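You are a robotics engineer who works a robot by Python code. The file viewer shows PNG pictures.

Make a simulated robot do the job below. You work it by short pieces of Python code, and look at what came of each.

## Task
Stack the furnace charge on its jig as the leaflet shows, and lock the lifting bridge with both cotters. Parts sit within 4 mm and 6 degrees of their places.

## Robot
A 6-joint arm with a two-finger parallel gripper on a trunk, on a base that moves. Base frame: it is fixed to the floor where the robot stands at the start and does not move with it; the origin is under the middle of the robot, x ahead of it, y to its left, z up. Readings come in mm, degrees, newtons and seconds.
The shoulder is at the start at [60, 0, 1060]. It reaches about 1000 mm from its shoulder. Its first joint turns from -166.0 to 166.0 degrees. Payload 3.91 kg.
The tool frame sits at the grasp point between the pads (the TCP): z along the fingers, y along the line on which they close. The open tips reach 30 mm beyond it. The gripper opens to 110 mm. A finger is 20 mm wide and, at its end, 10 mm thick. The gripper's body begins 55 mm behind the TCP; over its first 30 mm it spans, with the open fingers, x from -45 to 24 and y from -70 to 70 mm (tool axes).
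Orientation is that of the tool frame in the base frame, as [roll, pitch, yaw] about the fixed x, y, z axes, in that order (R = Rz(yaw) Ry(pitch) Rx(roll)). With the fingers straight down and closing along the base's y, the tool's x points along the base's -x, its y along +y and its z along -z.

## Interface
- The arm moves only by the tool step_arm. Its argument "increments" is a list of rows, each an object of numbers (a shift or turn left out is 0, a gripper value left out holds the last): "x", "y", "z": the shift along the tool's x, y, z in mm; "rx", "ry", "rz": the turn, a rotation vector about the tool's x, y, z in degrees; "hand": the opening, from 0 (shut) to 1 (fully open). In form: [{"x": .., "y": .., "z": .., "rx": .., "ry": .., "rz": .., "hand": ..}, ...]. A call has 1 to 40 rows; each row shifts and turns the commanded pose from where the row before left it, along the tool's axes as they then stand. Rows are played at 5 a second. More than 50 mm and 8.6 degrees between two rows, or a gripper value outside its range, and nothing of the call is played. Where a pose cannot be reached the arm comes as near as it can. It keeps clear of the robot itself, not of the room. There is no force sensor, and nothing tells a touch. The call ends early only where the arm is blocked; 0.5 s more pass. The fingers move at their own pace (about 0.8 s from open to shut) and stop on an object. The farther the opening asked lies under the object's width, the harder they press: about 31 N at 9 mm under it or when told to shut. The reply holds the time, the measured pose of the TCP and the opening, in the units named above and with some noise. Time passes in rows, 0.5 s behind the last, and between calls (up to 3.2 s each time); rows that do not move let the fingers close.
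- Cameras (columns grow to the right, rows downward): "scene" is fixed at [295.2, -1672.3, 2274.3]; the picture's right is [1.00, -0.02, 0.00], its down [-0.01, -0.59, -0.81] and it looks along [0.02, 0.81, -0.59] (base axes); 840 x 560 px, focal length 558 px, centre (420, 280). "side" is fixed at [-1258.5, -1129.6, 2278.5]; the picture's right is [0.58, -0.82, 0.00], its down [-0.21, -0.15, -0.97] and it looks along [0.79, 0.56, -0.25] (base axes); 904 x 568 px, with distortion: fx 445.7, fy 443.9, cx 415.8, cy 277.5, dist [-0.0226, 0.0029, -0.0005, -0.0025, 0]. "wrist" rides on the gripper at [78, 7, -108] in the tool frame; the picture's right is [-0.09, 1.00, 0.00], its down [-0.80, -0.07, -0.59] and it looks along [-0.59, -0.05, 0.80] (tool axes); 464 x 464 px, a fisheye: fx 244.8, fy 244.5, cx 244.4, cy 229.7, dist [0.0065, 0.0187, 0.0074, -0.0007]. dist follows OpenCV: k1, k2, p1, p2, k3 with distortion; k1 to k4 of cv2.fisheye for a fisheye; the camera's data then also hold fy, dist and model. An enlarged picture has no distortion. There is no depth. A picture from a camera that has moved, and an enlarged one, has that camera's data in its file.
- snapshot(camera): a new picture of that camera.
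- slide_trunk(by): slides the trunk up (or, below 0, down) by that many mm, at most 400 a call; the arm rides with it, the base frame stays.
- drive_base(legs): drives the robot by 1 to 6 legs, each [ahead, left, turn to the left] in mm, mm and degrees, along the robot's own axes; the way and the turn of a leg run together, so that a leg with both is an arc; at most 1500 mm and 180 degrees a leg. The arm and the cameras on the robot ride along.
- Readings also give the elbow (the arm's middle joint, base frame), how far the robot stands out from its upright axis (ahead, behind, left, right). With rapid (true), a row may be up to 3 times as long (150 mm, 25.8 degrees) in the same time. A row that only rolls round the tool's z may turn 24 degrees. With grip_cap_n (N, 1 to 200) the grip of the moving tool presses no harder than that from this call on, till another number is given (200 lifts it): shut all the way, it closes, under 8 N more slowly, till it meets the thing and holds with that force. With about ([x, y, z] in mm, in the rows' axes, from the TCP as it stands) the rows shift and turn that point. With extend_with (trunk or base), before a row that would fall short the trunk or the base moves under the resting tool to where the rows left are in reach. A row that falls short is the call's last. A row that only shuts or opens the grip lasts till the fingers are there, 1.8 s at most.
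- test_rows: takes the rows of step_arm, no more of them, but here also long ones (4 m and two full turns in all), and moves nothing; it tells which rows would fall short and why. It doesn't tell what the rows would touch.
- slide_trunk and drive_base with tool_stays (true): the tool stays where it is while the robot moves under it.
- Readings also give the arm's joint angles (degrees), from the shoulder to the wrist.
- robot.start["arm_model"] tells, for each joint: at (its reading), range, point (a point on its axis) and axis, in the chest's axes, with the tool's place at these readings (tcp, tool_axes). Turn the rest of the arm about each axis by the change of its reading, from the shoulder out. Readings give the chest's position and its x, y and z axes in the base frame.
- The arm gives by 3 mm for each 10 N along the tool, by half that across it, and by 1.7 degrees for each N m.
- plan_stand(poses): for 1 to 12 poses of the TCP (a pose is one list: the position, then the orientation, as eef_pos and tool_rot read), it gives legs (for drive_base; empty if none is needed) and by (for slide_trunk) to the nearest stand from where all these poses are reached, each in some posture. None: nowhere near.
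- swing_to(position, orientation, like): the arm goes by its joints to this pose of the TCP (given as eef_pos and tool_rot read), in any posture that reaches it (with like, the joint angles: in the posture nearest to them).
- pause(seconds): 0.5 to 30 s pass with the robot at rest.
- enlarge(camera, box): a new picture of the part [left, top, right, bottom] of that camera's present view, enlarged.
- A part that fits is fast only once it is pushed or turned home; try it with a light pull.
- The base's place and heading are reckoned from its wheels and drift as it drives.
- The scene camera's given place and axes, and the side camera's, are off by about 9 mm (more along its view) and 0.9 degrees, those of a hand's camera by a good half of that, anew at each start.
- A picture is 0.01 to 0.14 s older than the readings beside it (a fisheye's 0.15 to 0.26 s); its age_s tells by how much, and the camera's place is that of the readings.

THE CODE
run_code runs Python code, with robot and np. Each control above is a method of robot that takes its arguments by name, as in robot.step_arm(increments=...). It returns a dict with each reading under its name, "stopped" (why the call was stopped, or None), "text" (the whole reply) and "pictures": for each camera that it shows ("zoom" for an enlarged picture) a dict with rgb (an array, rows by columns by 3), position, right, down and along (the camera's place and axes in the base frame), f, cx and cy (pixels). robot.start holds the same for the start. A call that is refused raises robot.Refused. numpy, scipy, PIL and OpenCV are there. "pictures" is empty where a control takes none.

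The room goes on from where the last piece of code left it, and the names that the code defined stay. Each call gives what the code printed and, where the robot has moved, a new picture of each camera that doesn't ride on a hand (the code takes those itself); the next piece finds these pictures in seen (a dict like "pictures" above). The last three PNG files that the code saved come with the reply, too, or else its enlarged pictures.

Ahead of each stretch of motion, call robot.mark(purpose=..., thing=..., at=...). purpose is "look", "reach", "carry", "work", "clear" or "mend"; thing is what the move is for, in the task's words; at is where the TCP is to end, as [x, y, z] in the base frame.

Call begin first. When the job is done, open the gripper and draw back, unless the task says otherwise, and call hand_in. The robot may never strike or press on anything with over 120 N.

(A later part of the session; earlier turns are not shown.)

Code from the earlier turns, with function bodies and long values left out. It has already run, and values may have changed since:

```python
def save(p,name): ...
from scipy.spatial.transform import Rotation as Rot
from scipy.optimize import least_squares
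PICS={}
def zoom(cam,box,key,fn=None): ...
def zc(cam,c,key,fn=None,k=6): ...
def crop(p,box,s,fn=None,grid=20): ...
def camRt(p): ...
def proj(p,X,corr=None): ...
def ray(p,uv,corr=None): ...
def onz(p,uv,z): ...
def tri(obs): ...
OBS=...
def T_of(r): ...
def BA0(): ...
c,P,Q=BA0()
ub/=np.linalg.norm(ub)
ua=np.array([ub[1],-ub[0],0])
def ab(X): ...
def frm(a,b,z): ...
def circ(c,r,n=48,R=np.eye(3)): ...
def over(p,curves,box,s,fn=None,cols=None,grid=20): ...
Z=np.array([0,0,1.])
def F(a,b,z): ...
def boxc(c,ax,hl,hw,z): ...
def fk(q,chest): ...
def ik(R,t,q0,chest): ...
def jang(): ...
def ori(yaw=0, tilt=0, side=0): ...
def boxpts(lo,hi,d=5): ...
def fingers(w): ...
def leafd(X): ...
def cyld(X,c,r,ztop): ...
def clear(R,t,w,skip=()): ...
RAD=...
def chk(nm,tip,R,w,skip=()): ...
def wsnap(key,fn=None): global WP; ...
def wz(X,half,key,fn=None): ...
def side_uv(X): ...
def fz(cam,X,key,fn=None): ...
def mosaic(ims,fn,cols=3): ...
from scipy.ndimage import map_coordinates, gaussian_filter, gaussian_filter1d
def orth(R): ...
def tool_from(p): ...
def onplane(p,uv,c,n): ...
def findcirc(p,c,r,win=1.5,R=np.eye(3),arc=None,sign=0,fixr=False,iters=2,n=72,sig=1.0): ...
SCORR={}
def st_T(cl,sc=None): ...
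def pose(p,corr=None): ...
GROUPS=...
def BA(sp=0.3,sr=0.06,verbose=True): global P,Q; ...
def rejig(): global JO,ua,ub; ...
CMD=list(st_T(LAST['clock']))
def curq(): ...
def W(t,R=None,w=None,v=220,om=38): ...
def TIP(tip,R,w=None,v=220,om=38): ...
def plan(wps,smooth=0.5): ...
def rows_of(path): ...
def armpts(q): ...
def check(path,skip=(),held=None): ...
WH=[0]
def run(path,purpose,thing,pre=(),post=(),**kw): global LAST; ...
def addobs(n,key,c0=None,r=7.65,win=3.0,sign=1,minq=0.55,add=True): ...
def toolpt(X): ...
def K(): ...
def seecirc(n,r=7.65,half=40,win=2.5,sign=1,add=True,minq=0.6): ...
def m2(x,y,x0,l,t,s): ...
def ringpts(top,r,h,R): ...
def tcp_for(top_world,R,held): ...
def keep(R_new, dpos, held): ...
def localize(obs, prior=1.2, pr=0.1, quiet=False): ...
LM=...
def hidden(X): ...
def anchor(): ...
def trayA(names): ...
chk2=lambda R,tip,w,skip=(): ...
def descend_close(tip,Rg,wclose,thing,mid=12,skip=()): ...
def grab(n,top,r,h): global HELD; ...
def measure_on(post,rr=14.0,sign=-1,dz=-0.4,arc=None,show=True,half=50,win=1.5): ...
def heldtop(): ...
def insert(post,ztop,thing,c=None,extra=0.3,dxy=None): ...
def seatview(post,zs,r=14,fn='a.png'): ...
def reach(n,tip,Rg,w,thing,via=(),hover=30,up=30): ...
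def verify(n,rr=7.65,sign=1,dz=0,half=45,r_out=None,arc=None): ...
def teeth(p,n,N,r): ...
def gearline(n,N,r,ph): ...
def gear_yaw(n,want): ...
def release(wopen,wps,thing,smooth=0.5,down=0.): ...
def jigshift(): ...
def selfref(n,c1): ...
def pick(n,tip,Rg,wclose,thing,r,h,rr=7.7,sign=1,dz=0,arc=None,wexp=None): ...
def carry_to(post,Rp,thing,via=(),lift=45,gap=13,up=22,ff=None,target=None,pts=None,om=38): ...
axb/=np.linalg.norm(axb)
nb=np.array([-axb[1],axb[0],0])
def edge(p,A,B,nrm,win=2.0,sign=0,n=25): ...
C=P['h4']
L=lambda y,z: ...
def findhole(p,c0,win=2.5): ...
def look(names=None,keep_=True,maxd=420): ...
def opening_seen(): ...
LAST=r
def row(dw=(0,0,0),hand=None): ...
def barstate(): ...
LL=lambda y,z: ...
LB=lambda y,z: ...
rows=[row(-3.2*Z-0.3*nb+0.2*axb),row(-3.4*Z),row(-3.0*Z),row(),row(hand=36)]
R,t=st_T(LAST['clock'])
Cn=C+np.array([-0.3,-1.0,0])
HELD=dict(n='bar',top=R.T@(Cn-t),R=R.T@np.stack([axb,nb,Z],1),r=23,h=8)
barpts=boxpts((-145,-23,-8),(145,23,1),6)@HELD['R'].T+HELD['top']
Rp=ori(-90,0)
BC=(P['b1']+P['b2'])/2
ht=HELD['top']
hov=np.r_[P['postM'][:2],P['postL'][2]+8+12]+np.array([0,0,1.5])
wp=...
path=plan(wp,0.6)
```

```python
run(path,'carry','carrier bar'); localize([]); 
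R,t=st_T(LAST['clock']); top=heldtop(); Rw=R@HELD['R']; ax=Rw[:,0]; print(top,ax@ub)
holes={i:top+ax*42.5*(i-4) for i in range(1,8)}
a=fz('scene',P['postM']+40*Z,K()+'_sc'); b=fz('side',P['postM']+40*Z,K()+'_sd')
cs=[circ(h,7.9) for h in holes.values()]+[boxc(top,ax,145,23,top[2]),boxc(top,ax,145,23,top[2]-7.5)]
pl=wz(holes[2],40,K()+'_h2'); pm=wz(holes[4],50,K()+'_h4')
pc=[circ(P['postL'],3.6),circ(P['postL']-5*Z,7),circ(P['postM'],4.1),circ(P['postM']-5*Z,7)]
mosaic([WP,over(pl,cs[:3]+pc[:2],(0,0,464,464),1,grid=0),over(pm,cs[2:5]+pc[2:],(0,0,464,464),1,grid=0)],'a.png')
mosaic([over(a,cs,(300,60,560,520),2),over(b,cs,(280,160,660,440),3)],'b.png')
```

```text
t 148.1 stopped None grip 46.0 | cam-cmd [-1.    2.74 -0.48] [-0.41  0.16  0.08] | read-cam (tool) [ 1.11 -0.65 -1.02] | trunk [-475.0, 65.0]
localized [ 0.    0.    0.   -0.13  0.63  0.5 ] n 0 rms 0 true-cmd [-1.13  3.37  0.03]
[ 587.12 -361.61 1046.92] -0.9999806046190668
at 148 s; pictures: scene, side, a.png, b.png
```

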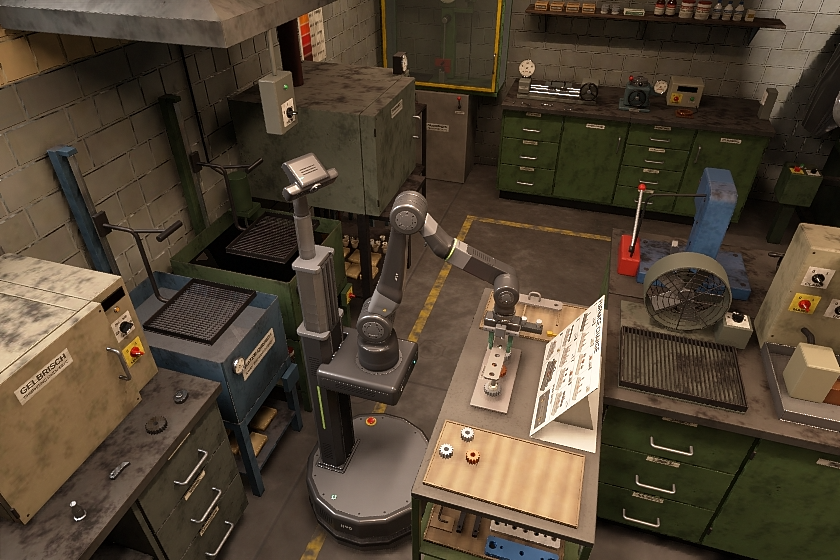

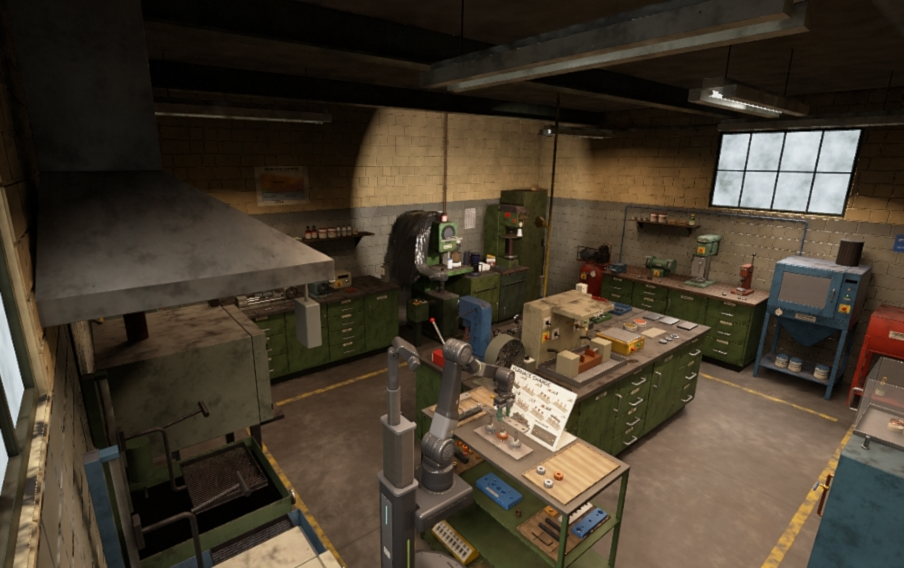

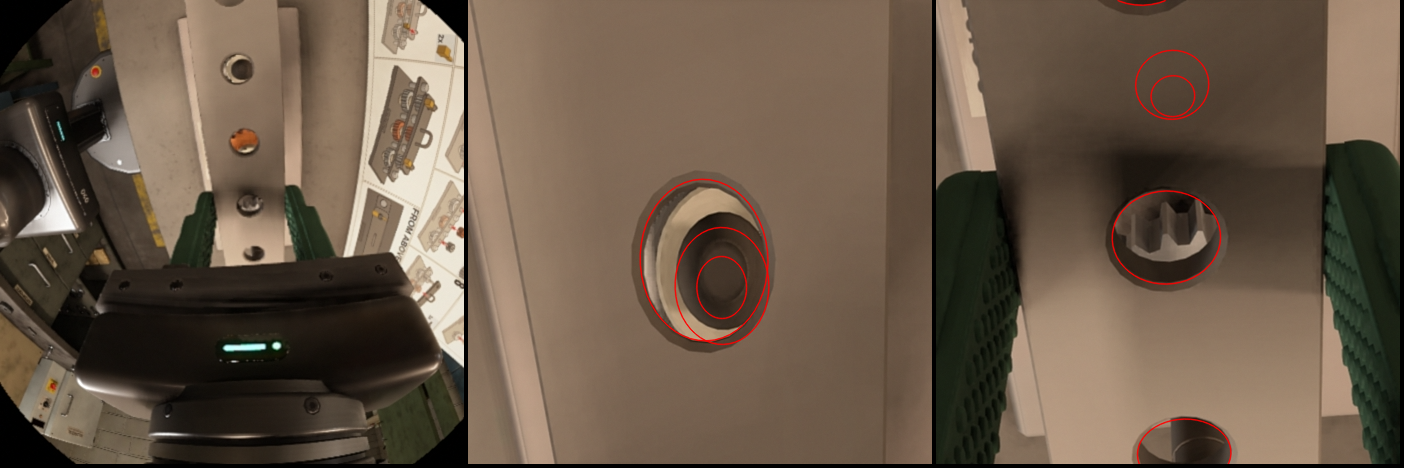

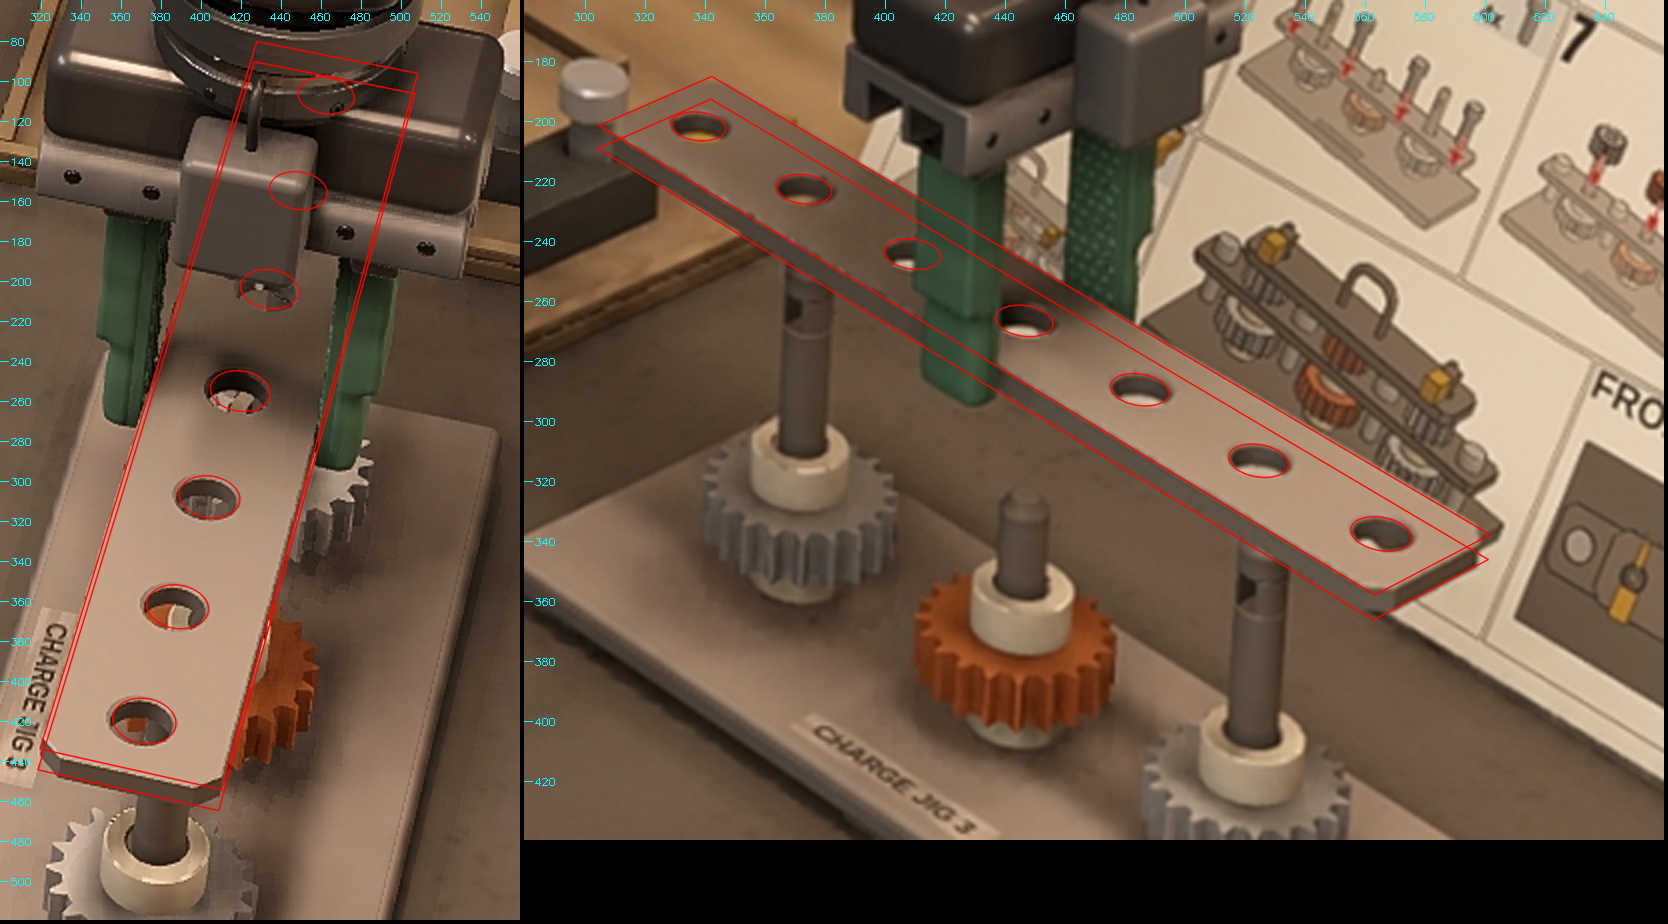

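```python
def shaft(p,c,z0,z1,r=7,win=1.6):
    cc=pose(p)[1]; d=np.r_[(c-cc)[:2],0]; D=np.linalg.norm(d); d/=D; s=np.array([-d[1],d[0],0]); o=[]
    im=p['rgb'].astype(float); im=np.stack([gaussian_filter(im[...,i],0.7) for i in range(3)],-1); ss=np.linspace(-win,win,49)
    for sg in(1,-1):
        G=[]
        for z in np.linspace(z0,z1,25):
            uv=proj(p,np.r_[c[:2],z]+(sg*(r/np.sqrt(1-(r/D)**2)+ss))[:,None]*s)
            v=np.stack([map_coordinates(im[...,i],[uv[:,1],uv[:,0]],order=1) for i in range(3)],1); G.append(np.linalg.norm(np.gradient(v,axis=0),axis=1))
        g=gaussian_filter1d(np.mean(G,0),2); o.append(ss[np.argmax(g)])
    return s,(o[0]-o[1])/2,r+(o[0]+o[1])/2
PF={}
for m,zr_ in[('postL',(930,1000)),('postM',(960,985)),('postR',(930,1000))]:
    A=[];B=[]
    for key in['sc_jig','sd_jig']:
        s,o,r_=shaft(PICS[key],P[m],*zr_); A.append(s[:2]); B.append(o); print(m,key,round(o,2),round(r_,2),end=' | ')
    d=np.linalg.solve(A,B); PF[m]=P[m]+np.r_[d,0]; print(d)
ob=[]
for key,idx in[(K()+'_sc',[4,5,6,7]),(K()+'_sd',[1,2,4,5,6,7])]:
    for i in idx:
        c1,r1,ql,_=findcirc(PICS[key],holes[i],7.9,win=1.5,sign=0,iters=3); print(key,i,c1-holes[i],round(r1,2),round(ql,2))
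        if ql>0.4: ob.append((key,i,proj(PICS[key],c1)))
def f(x):
    a_=Rot.from_euler('z',x[3],degrees=True).apply(ax)+Z*np.radians(x[4])
    return np.concatenate([proj(PICS[k_],top+x[:3]+a_*42.5*(i-4))-uv for k_,i,uv in ob])
s=least_squares(f,np.zeros(5),loss='soft_l1',f_scale=0.4); print(s.x,np.abs(s.fun).max())
a_=Rot.from_euler('z',s.x[3],degrees=True).apply(ax)+Z*np.radians(s.x[4]); topf=top+s.x[:3]
for m,i in[('postL',2),('postM',4),('postR',6)]:
    h=topf+a_*42.5*(i-4); d=PF[m]-h; print(m,'need a,b',round(d@ua,2),round(d@ub,2),'z',round(h[2],1))
c1,r1,ql,_=findcirc(pl,holes[2]+0.8*Z,8.7,win=0.8,sign=1); c2,r2,q2,_=findcirc(pl,P['postL']-5*Z,7,win=2.0,sign=1,iters=3); d=c2-c1; print('wrist: hole',r1,ql,'post',r2,q2,'need a,b',d@ua,d@ub)
```

```text
postL sc_jig 0.0 6.93 | postL sd_jig 0.23 7.03 | [0.06 0.28]
postM sc_jig 0.03 6.9 | postM sd_jig 0.33 7.0 | [0.05 0.38]
postR sc_jig -0.13 6.93 | postR sd_jig 0.63 7.03 | [0.31 0.79]
w148.1_sc 4 [-0.86 -0.03  0.  ] 8.62 0.71
w148.1_sc 5 [-0.92 -1.2   0.  ] 7.87 0.77
w148.1_sc 6 [-0.87 -1.11  0.  ] 7.86 0.9
w148.1_sc 7 [-0.81 -0.92  0.  ] 7.86 0.86
w148.1_sd 1 [-0.1  -0.86  0.  ] 7.95 0.35
w148.1_sd 2 [-0.26 -0.96  0.  ] 7.95 0.51
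w148.1_sd 4 [-0.35 -1.12  0.  ] 7.59 0.71
w148.1_sd 5 [ 0.08 -0.84  0.  ] 8.03 0.48
w148.1_sd 6 [-0.56 -0.71  0.  ] 7.96 0.53
w148.1_sd 7 [-0.09 -0.49  0.  ] 7.72 0.57
[-0.96 -1.17  0.43  0.03 -0.06] 0.8792478296077206
postL need a,b 2.31 -0.98 z 1047.0
postM need a,b 2.62 -0.89 z 1047.3
postR need a,b 2.9 -0.67 z 1047.7
wrist: hole 8.853082704600878 1.0 post 6.9392879942587955 0.9420289855072463 need a,b 2.2323035328249374 -0.6644648560008051
at 148 s; pictures: none, as the robot has not moved
```

```python
cl=LAST['clock']; SCORR[cl][3:]+=s.x[:3]; anchor(); c=heldtop(); print(c)
d=2.45*ua-0.8*ub; Rn=Rot.from_euler('z',0.1,degrees=True).as_matrix()@CMD[0]; t=CMD[1].copy(); dz=971.6-1.3-c[2]
path=plan([W(t+d-7*Z,Rn,v=20),W(t+d-26*Z,v=28),W(t+d+(1001-c[2])*Z,v=60),W(t+d+(988-c[2])*Z,v=30),W(t+d+dz*Z,v=35)],0.3); check(path)
run(path,'carry','carrier bar'); localize([]); anchor(); print(heldtop())
def barview(fn='a.png',z=971.4):
    a=fz('scene',P['postM']-15*Z,K()+'_sc'); b=fz('side',P['postM']-15*Z,K()+'_sd'); c=np.r_[P['postM'][:2],z]
    cs=[circ(c+42.5*i*ub,7.9) for i in(-3,-1,1,3)]+[boxc(c,ub,145,23,z),boxc(c,ub,145,23,z-6.6)]
    mosaic([over(a,cs,(300,60,560,520),2),over(b,cs,(280,160,660,440),3)],fn)
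barview()
```

```text
[ 586.16 -362.77 1047.34]
rows 13 ikerr 0.0 q [-9. 30. 99. -0. 51. 99.] {'postM': 15.9, 'stackM': 0.0}
t 151.1 stopped None grip 46.0 | cam-cmd [ 2.04 -0.11  0.46] [-0.28  0.2   0.05] | read-cam (tool) [ 0.01 -1.04 -0.65] | trunk [-475.0, 65.0]
localized [ 0.    0.    0.   -0.49  0.17  0.33] n 0 rms 0 true-cmd [1.55 0.06 0.79]
[ 589.76 -364.2   971.09]
at 151 s; pictures: scene, side, a.png
```

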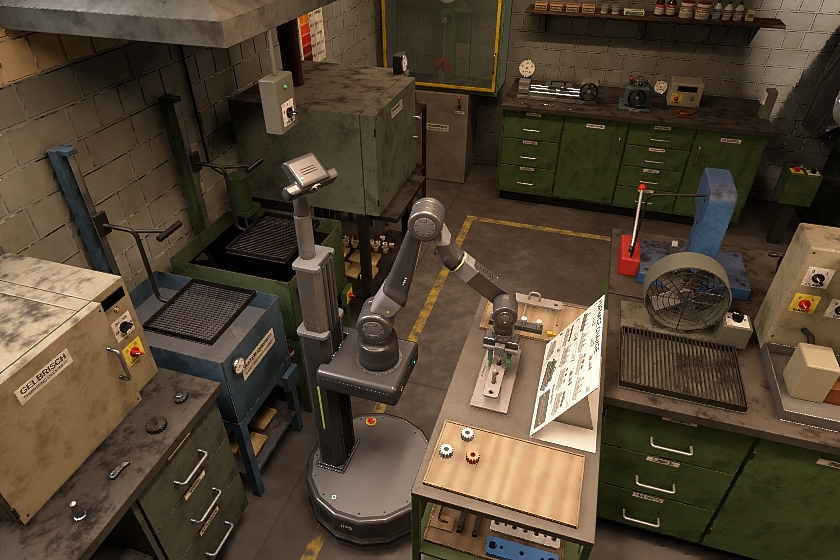

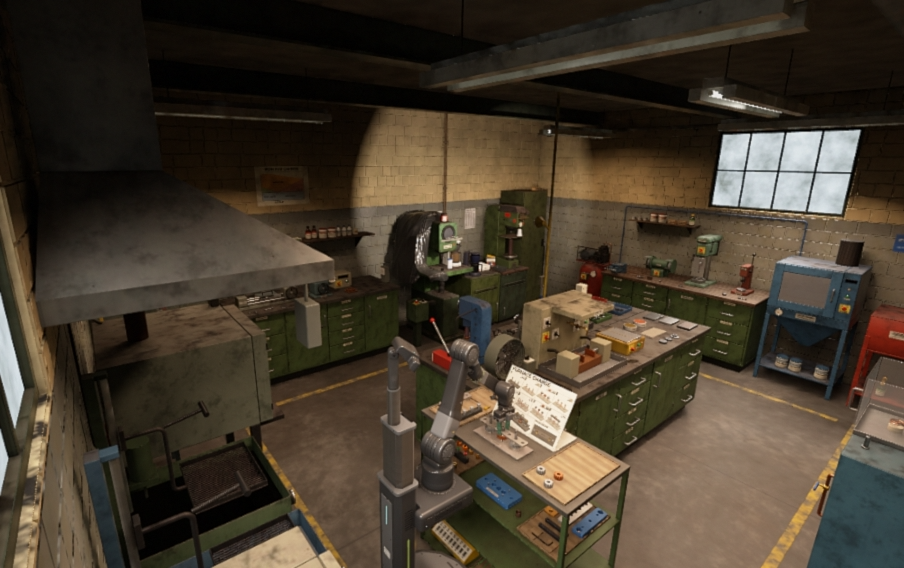

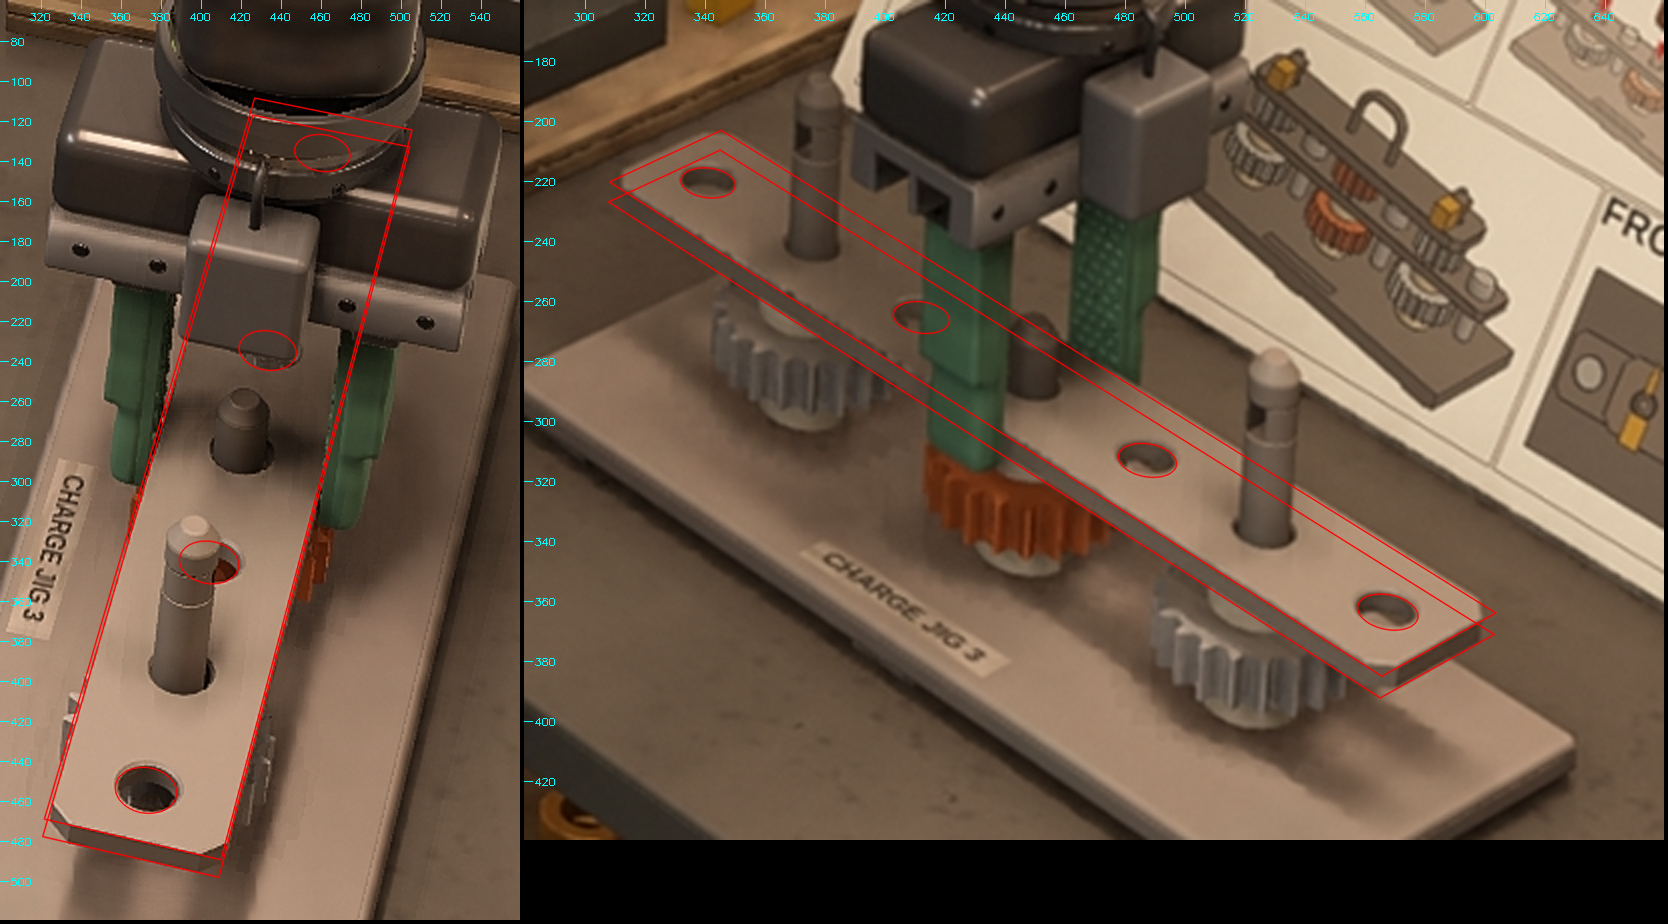

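```python
t1=CMD[1].copy()
release(58,[W(t1+[0,0,70],v=180),W(t1-14*ua+16*ub+[0,0,90])],'carrier bar')
for m in['postL','postM','postR']: P[m][:2]=(P[m][:2]+PF[m][:2])/2
rejig()
BARZ=971.4
for k_ in 'LMR': RAD.pop('stack'+k_)
HB={'j1':127.5,'j3':42.5,'j5':-42.5,'j7':-127.5}
for m,b_ in HB.items(): P[m]=frm(0.5,b_,BARZ); OBS[m]=[]
a=fz('scene',P['postM']-15*Z,K()+'_sc'); b=fz('side',P['postM']-15*Z,K()+'_sd')
for m in HB:
    for key in(K()+'_sc',K()+'_sd'): addobs(m,key,r=7.85,win=1.3,sign=0,minq=0.45)
look(['postL','postM'])
for m in['j1','j3']:
    if not hidden(P[m]): wz(P[m],40,K()+'_'+m); addobs(m,K()+'_'+m,r=7.9,win=2)
anchor(); barview()
```

```text
rows 5 ikerr 0.0 q [-12.  20.  95.  -0.  65. 102.] {'postM': 20.7, 'stackM': 5.6}
t 153.0 stopped None grip 57.9 | cam-cmd [-1.43  1.18 -2.07] [-0.18  0.17  0.08] | read-cam (tool) [-0.14 -0.03 -0.29] | trunk [-475.0, 65.0]
jig [ 588.27 -364.65    0.  ] -18.530028102037676 169.96485647111504
j1 w153.0_sc d [0.28 0.55 0.  ] r 7.83 q 0.53 ok
j1 w153.0_sd d [0.37 0.11 0.  ] r 7.62 q 0.58 ok
j3 w153.0_sc d [ 0.25 -0.14  0.  ] r 7.83 q 0.76 ok
j3 w153.0_sd d [0.73 0.44 0.  ] r 8.1 q 0.58 ok
j5 w153.0_sc d [-0.09  0.14  0.  ] r 8.15 q 0.84 ok
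j5 w153.0_sd d [0.21 0.51 0.  ] r 7.81 q 0.67 ok
j7 w153.0_sc d [0.2  0.29 0.  ] r 7.86 q 0.82 ok
j7 w153.0_sd d [0.02 0.65 0.  ] r 7.82 q 0.61 ok
  postL [-0.49  0.47] 3.78 0.97 ;  postM [-0.57  0.2 ] 4.18 0.85 ;
localized [ 0.01 -0.01 -0.01  0.45 -0.55 -0.32] n 2 rms 0.22 true-cmd [-0.98  0.63 -2.39]
j1 w153.0_j1 d [0.18 0.08 0.  ] r 8.38 q 0.69 ok
j3 w153.0_j3 d [-0.08  0.86  0.  ] r 8.35 q 0.76 ok
at 153 s; pictures: scene, side, a.png
```

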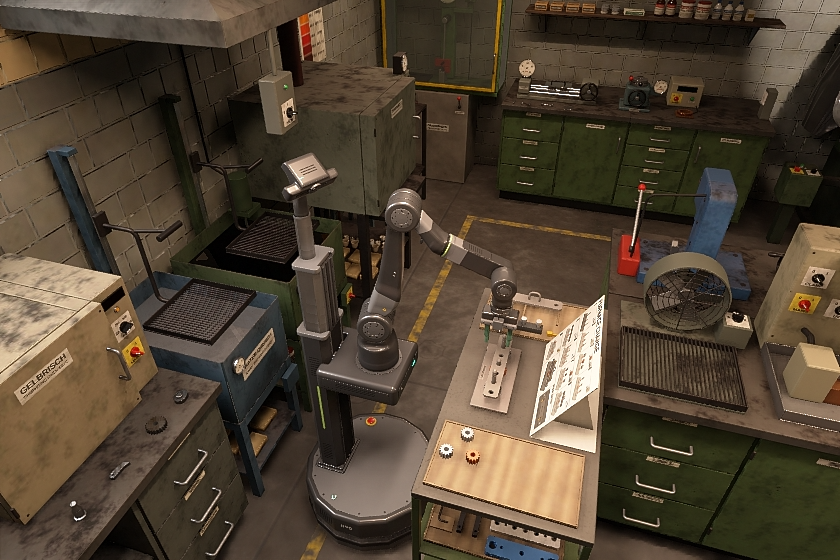

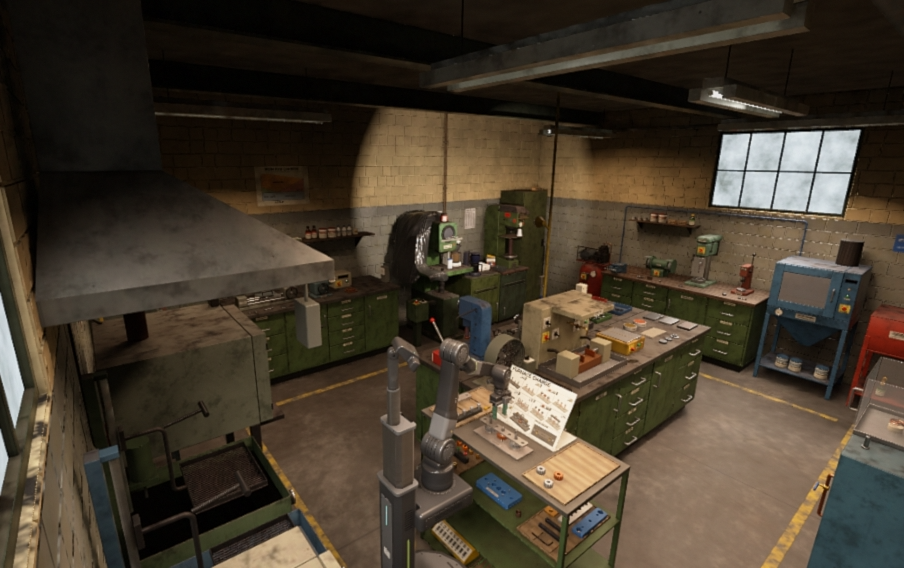

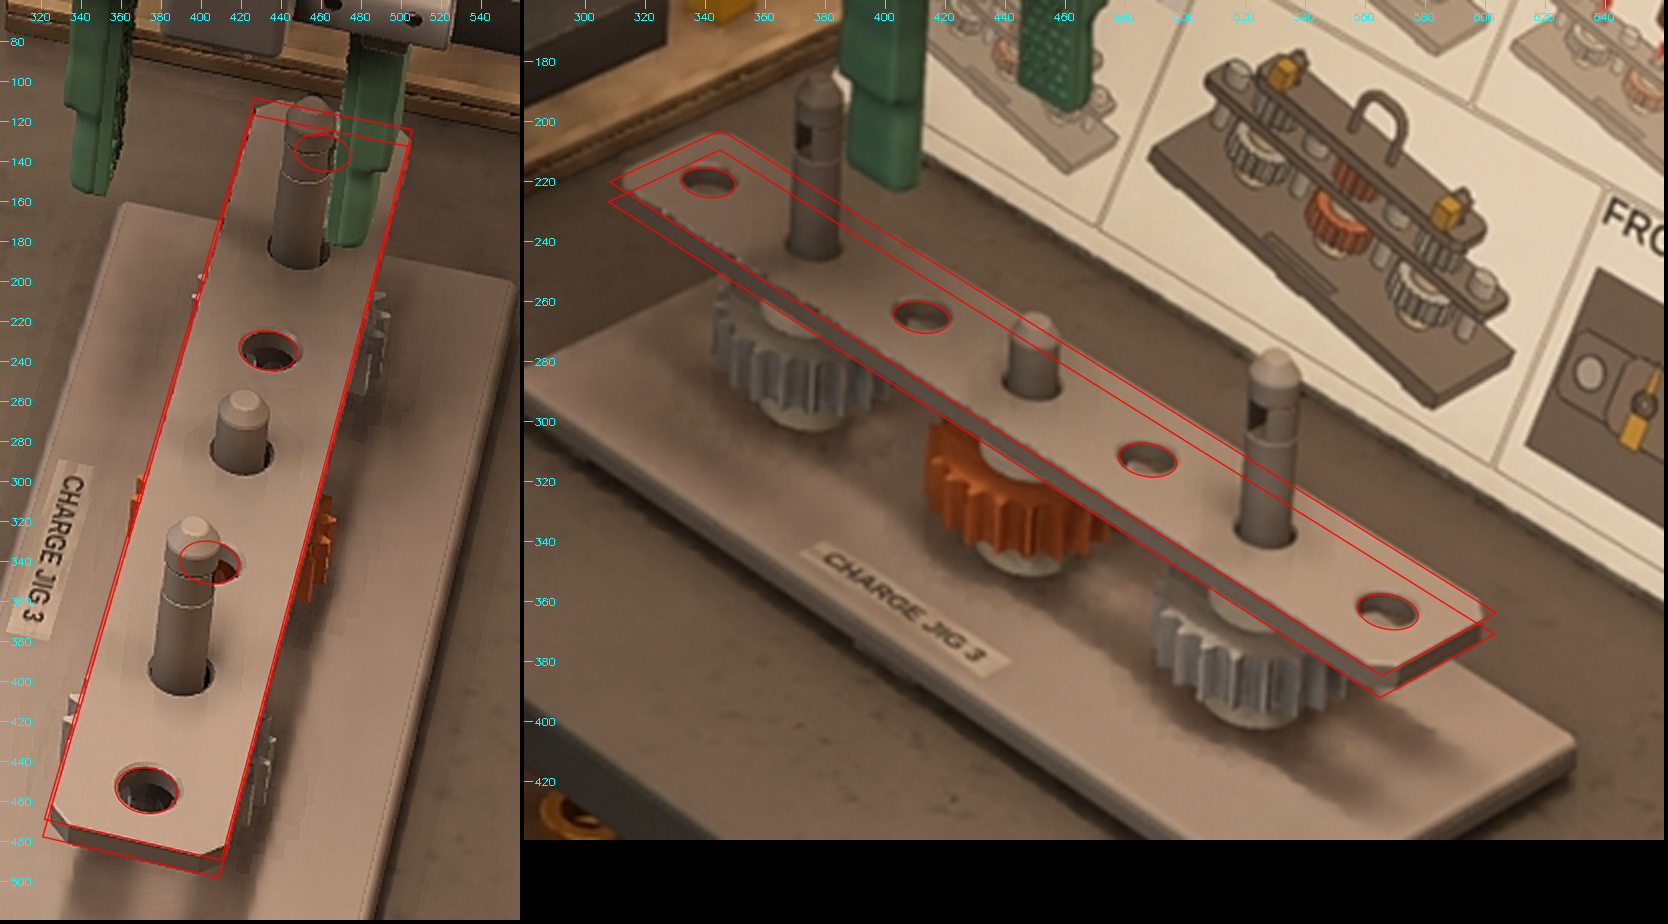

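```python
for m in HB: P[m]=P[m]+[0.2,0.35,0]; OBS.pop(m)
p=fz('scene',P['pin2'],K()+'_scp')
for i in range(1,5):
    m='pin%d'%i; c1,r1,ql,_=findcirc(p,P[m],10.3,win=1.2,sign=-1,iters=3); c2,r2,q2,_=findcirc(p,P[m]-0.8*Z,11,win=1.0,sign=-1,iters=3,arc=(-10,190)); print(m,ab(P[m]),c1-P[m],round(r1,2),round(ql,2),c2-P[m],round(r2,2),round(q2,2))
n='pin1'; Rg=ori(-90,0); tip=P[n]-7.5*Z
if reach(n,tip,Rg,36,'pin',via=[TIP(frm(-40,130,1052),Rg,44)],hover=22,up=25):
    localize([])
    ims=[]
    for i in range(1,5):
        m='pin%d'%i
        if hidden(P[m]): continue
        p=wz(P[m],40,K()+'_'+m); c2,r2,q2,_=findcirc(p,P[m]-0.8*Z,11,win=3.0,sign=-1,iters=4); print(m,c2-P[m],round(r2,2),round(q2,2)); ims.append(over(p,[circ(c2,r2)],(0,0,464,464),1,grid=0))
    mosaic([WP]+ims,'a.png',4)
```

```text
pin1 [-66.76 269.59 959.55] [-0.13 -0.45  0.  ] 10.22 0.57 [ 0.81  1.06 -0.8 ] 10.55 0.55
pin2 [-11.34 269.6  959.59] [-0.16  0.75  0.  ] 10.4 0.73 [-1.42  2.6  -0.8 ] 8.86 0.76
pin3 [ 43.2  269.7  959.57] [0.58 0.11 0.  ] 10.63 0.52 [ 1.18  3.14 -0.8 ] 10.01 0.74
pin4 [ 98.18 269.86 959.59] [0.24 0.19 0.  ] 10.85 0.53 [ 1.28  2.9  -0.8 ] 10.03 0.69
rows 10 ikerr 0.0 q [-46.  31.  94.  -0.  55. 136.] {'pin1': 16.3, 'pin2': 22.3}
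t 156.2 stopped None grip 35.7 | cam-cmd [-0.19 -1.99  3.19] [-0.25  0.07  0.16] | read-cam (tool) [ 2.42  0.29 -0.17] | trunk [-475.0, 65.0]
localized [0.   0.   0.   0.52 1.1  0.08] n 0 rms 0 true-cmd [ 0.33 -0.89  3.27]
pin1 [ 1.38  1.12 -0.8 ] 10.11 1.0
pin2 [ 1.62  0.97 -0.8 ] 10.13 0.94
pin3 [ 2.62  0.58 -0.8 ] 10.14 0.94
pin4 [ 3.24  0.25 -0.8 ] 10.12 0.96
at 156 s; pictures: scene, side, a.png
```

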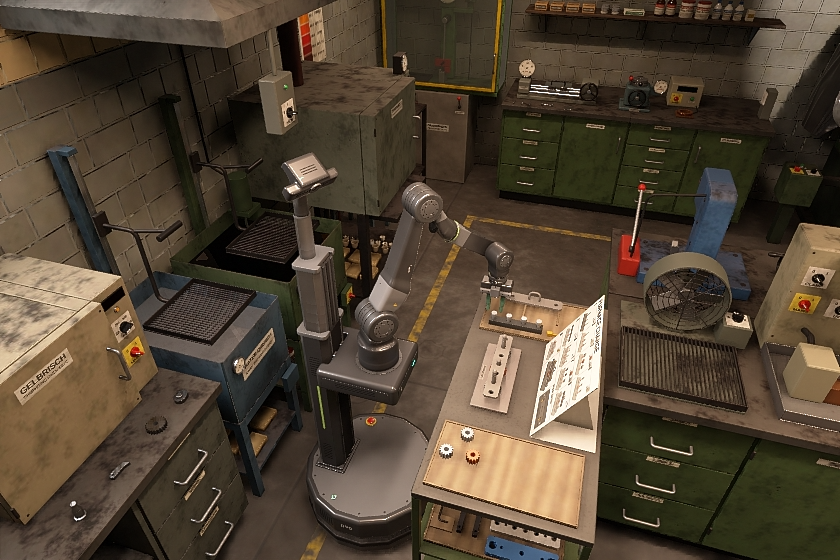

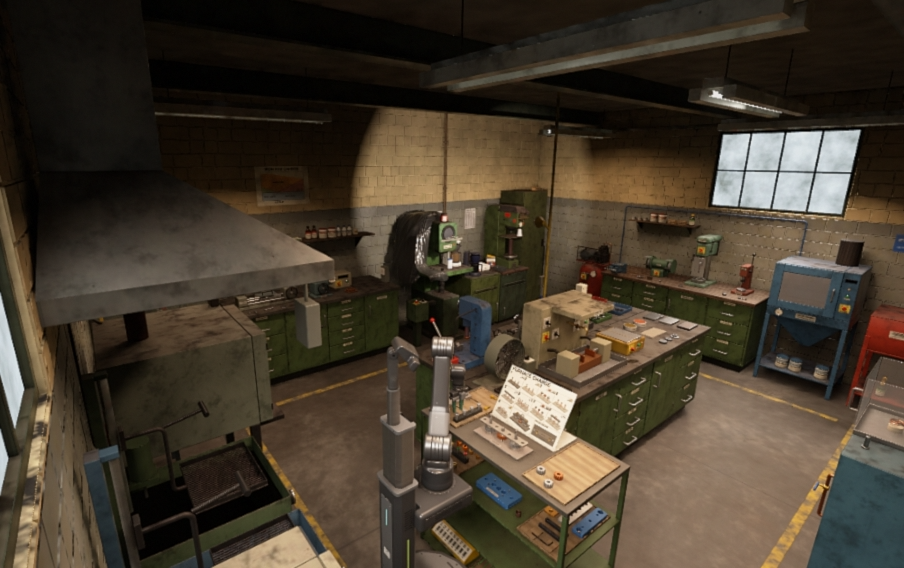

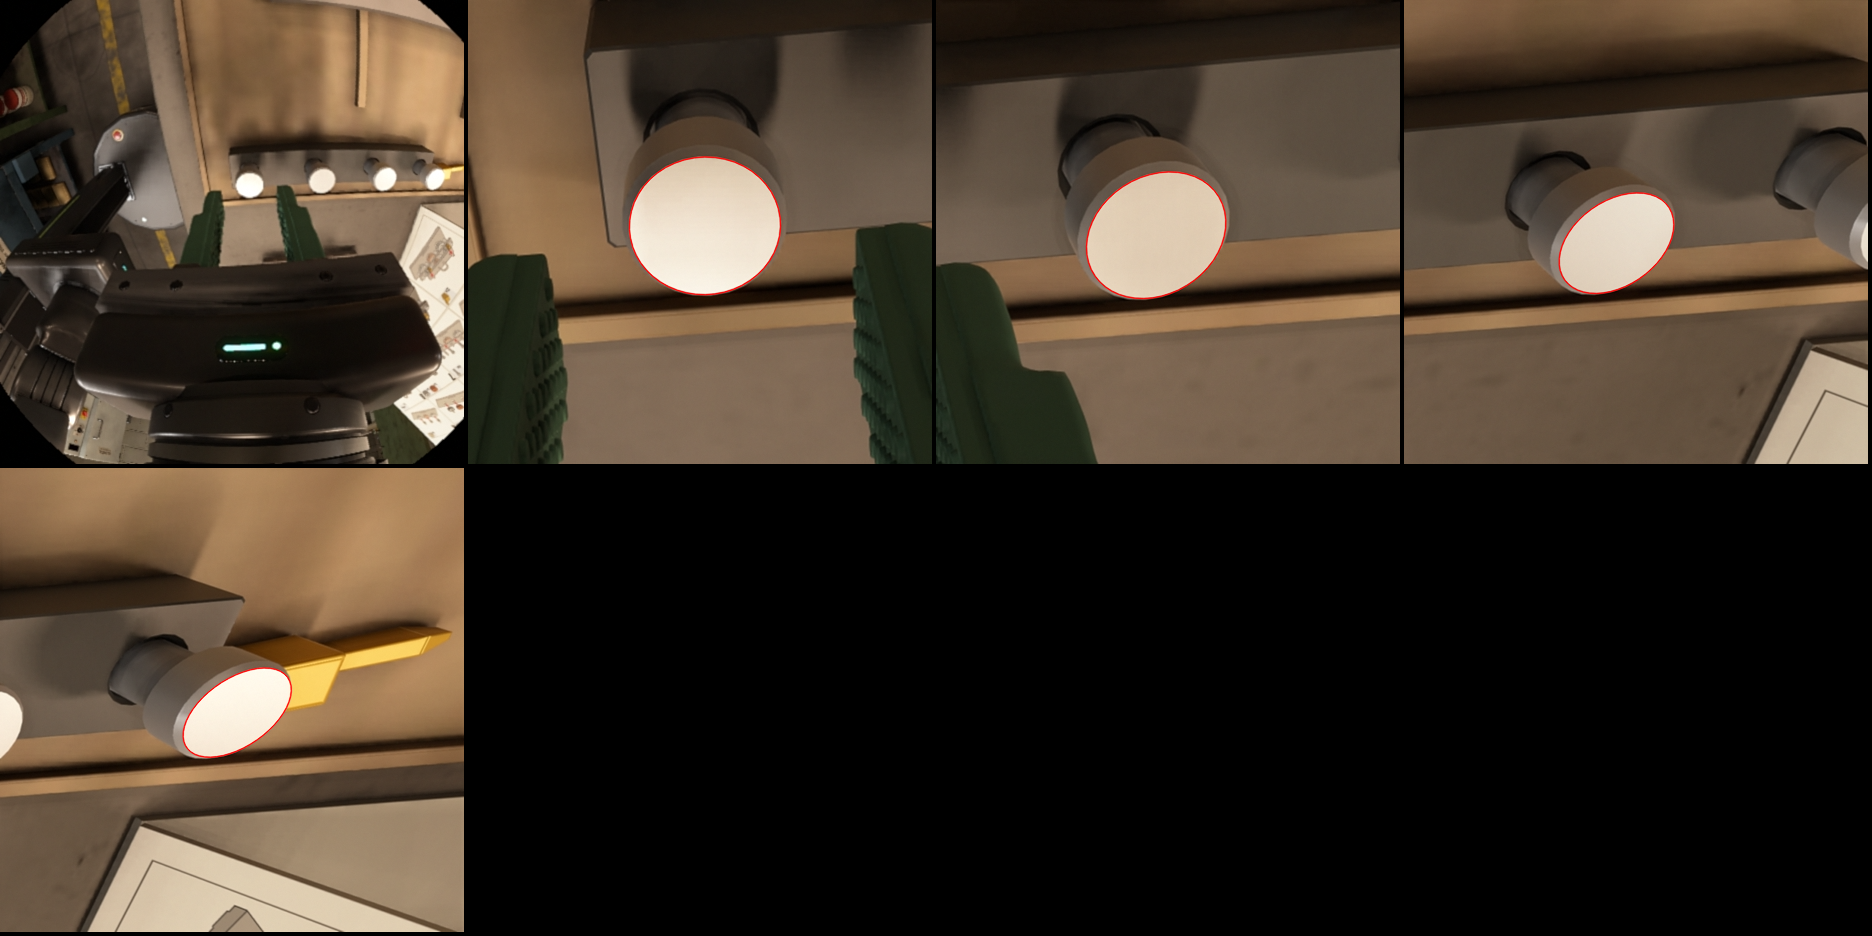

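```python
for i in range(1,5):
    m='pin%d'%i; P[m]=frm(-66.7+55*(i-1),269.7,959.6); LM[m]=(10.0,-1); RAD[m]=11
look(['pin1','pin2','pin3','pin4'],keep_=False); anchor()
tip=P[n]-7.5*Z
def pinpts():
    ht=HELD['top']; return np.vstack([ringpts(ht,11,10,HELD['R']),ringpts(ht-10*HELD['R'][:,2],7,38,HELD['R'])])
PINL=47.5
if pick(n,tip,Rg,12,'pin',11,PINL,rr=10.0,sign=-1,wexp=20.6):
    tgt=P['j7']+(0.8+12+PINL)*Z
    path=carry_to(None,Rg,'pin',via=[frm(-62,170,1062),frm(-55,-75,1062)],lift=58,target=tgt,up=22,ff=np.array([0,-1.,1]),pts=pinpts())
```

```text
pin1 [1.43 1.43] 10.05 1.0 ;  pin2 [1.79 1.3 ] 10.07 0.94 ;  pin3 [2.15 1.17] 10.08 0.94 ;  pin4 [2.55 1.04] 10.07 0.93 ;
localized [-0.    0.04 -0.02 -1.06 -0.76 -0.89] n 4 rms 0.13 true-cmd [-1.25 -2.75  2.3 ]
rows 4 ikerr 0.0 q [-46.  33.  95.  -0.  52. 136.] {'pin2': 16.0}
t 158.0 stopped None grip 20.8 | cam-cmd [ 0.86  1.67 -0.64] [-0.35  0.07  0.13] | read-cam (tool) [ 0.66 -0.11 -1.04] | trunk [-475.0, 65.0]
  pin1 [0.57 0.9 ] 10.03 1.0 ;  pin2 [-0.15  1.18] 10.02 0.97 ;  pin3 [0.11 0.98] 10.05 1.0 ;
localized [ 0.    0.02 -0.   -0.29 -0.17  1.23] n 3 rms 1.39 true-cmd [0.56 1.5  0.59]
offs (array([0.56, 1.5 , 0.59]), array([-0.34,  0.09,  0.12]))
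pin1 off by [ 0.06 -0.03  0.  ] r 10.1 q 1.0
held [-1.47 -0.01 23.1 ]
rows 16 ikerr 0.0 q [ 7. 26. 92. -0. 63. 82.] {'pin2': 23.6, 'h_postR': 18.4, 'postR': 23.7}
at 158 s; pictures: scene, side, b.png
```

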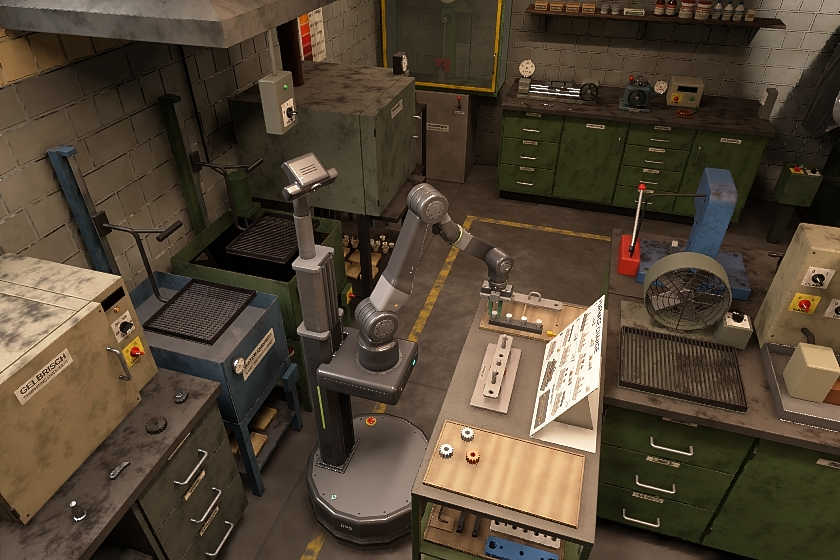

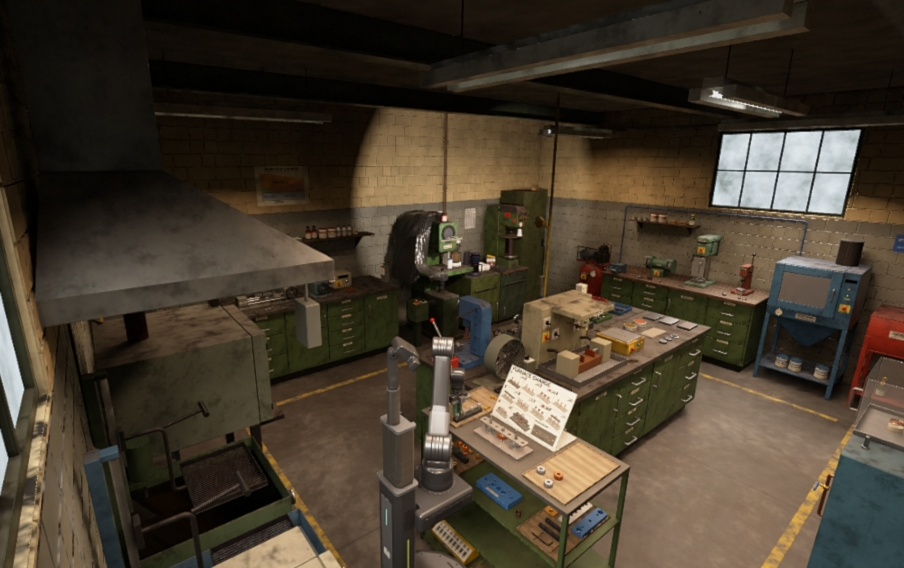

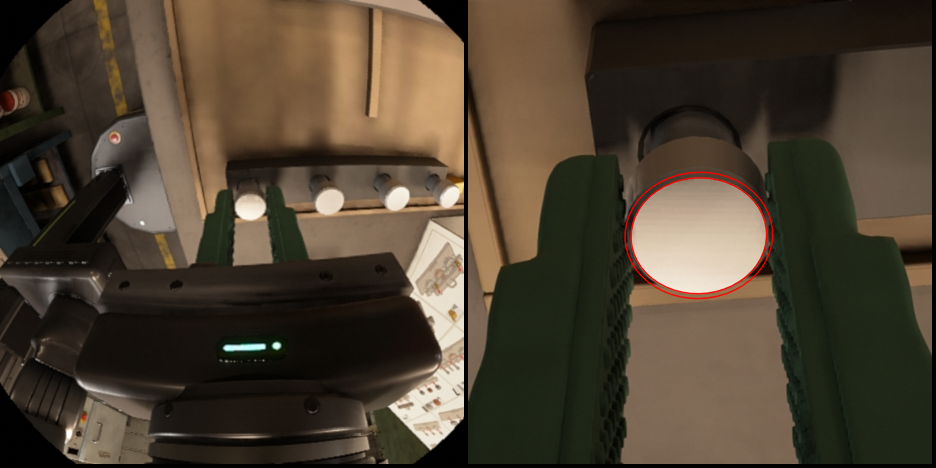

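```python
def depthfix(c,r_seen,r_true,wt=0.8):
    cc=pose(WP)[1]; return cc+(c-cc)*(1+wt*(r_true/r_seen-1))
HELD['top']=toolpt(depthfix(heldtop(),10.1,10.0)); print(HELD['top'])
def pin_hover(hole,via):
    tgt=P[hole]+(0.8+12+PINL)*Z
    path=carry_to(None,Rg,'pin',via=via,lift=58,target=tgt,up=22,ff=np.array([0,-1.,1]),pts=pinpts())
    run(path,'carry','pin'); look(); anchor(); return pin_measure(hole)
def pin_measure(hole):
    top=heldtop(); p=wz(top-30*Z,55,K()+'_h'); c1,r1,ql,_=findcirc(p,top,10.0,win=1.0,sign=-1,iters=3); print('head moved',c1-top,round(r1,2),round(ql,2))
    a=fz('scene',P[hole]+25*Z,K()+'_sc'); b=fz('side',P[hole]+25*Z,K()+'_sd')
    cs=[circ(top,10),circ(top-10*Z,11),circ(top-(PINL-3)*Z,7),circ(top-PINL*Z,5),circ(P[hole],7.9)]; cols=[(255,0,0)]*4+[(0,255,0)]
    mosaic([over(p,cs,(0,0,464,464),1.5,cols=cols,grid=0),over(a,cs,(370,200,470,340),5,cols=cols),over(b,cs,(405,220,495,330),6.5,cols=cols)],'a.png',3)
    print('need',P[hole]-top,'ab',(P[hole]-top)@ua,(P[hole]-top)@ub); return top
for m in HB: LM[m]=(7.9,1)
def look(names=None,keep_=False,maxd=420):
    localize([],quiet=True); obs=[]; c=pose(WP)[1]
    for n in (names or LM):
        if n not in LM or hidden(P[n]) or np.linalg.norm(P[n]-c)>maxd: continue
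        r_,sg=LM[n]; key=K()+'_'+n; p=wz(P[n],40,key)
        c1,r1,ql,_=findcirc(p,P[n],r_,win=3.0 if r_>5 else 2.2,sign=sg,iters=4); ok=ql>0.75 and abs(r1/r_-1)<(0.03 if r_>5 else 0.07)
        if not ok and n[0] in'hbj' and r1>8.2:
            c1,r1,ql,_=findcirc(p,P[n]*[0,0,1]+c1*[1,1,0]+0.8*Z,8.8,win=0.7,sign=1,iters=3); ok=ql>0.85 and abs(r1/8.8-1)<0.02; c1=c1-0.8*Z
        print(' ',n,(c1-P[n])[:2],round(r1,2),round(ql,2),'' if ok else 'REJ',end=';')
        if ok: obs.append((n,key,tuple(proj(p,c1))))
    print(); localize([(P[n],k_,uv) for n,k_,uv in obs]); return obs
c1=pin_hover('j7',[frm(-62,170,1062),frm(-55,-90,1062)])
```

```text
[-0.8   0.02 22.  ]
rows 17 ikerr 0.0 q [ 8. 26. 92. -0. 63. 82.] {'pin2': 23.6, 'h_postR': 22.1}
t 162.4 stopped None grip 20.8 | cam-cmd [ 0.43  2.68 -0.75] [-0.31  0.14  0.14] | read-cam (tool) [ 0.22 -1.54 -2.05] | trunk [-475.0, 65.0]
  postR [-1.22  0.66] 3.76 0.99 ;  j5 [-1.13  0.73] 8.86 1.0 ;  j7 [-0.99  1.03] 8.9 0.98 ;
localized [-0.07  0.03 -0.01  0.5  -0.25  1.41] n 3 rms 0.59 true-cmd [0.93 2.43 0.66]
head moved [-0.02  0.05  0.  ] 10.0 0.94
need [ -0.87  -1.28 -61.97] ab -0.413941235219628 -1.4915891978059357
at 162 s; pictures: scene, side, a.png
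```

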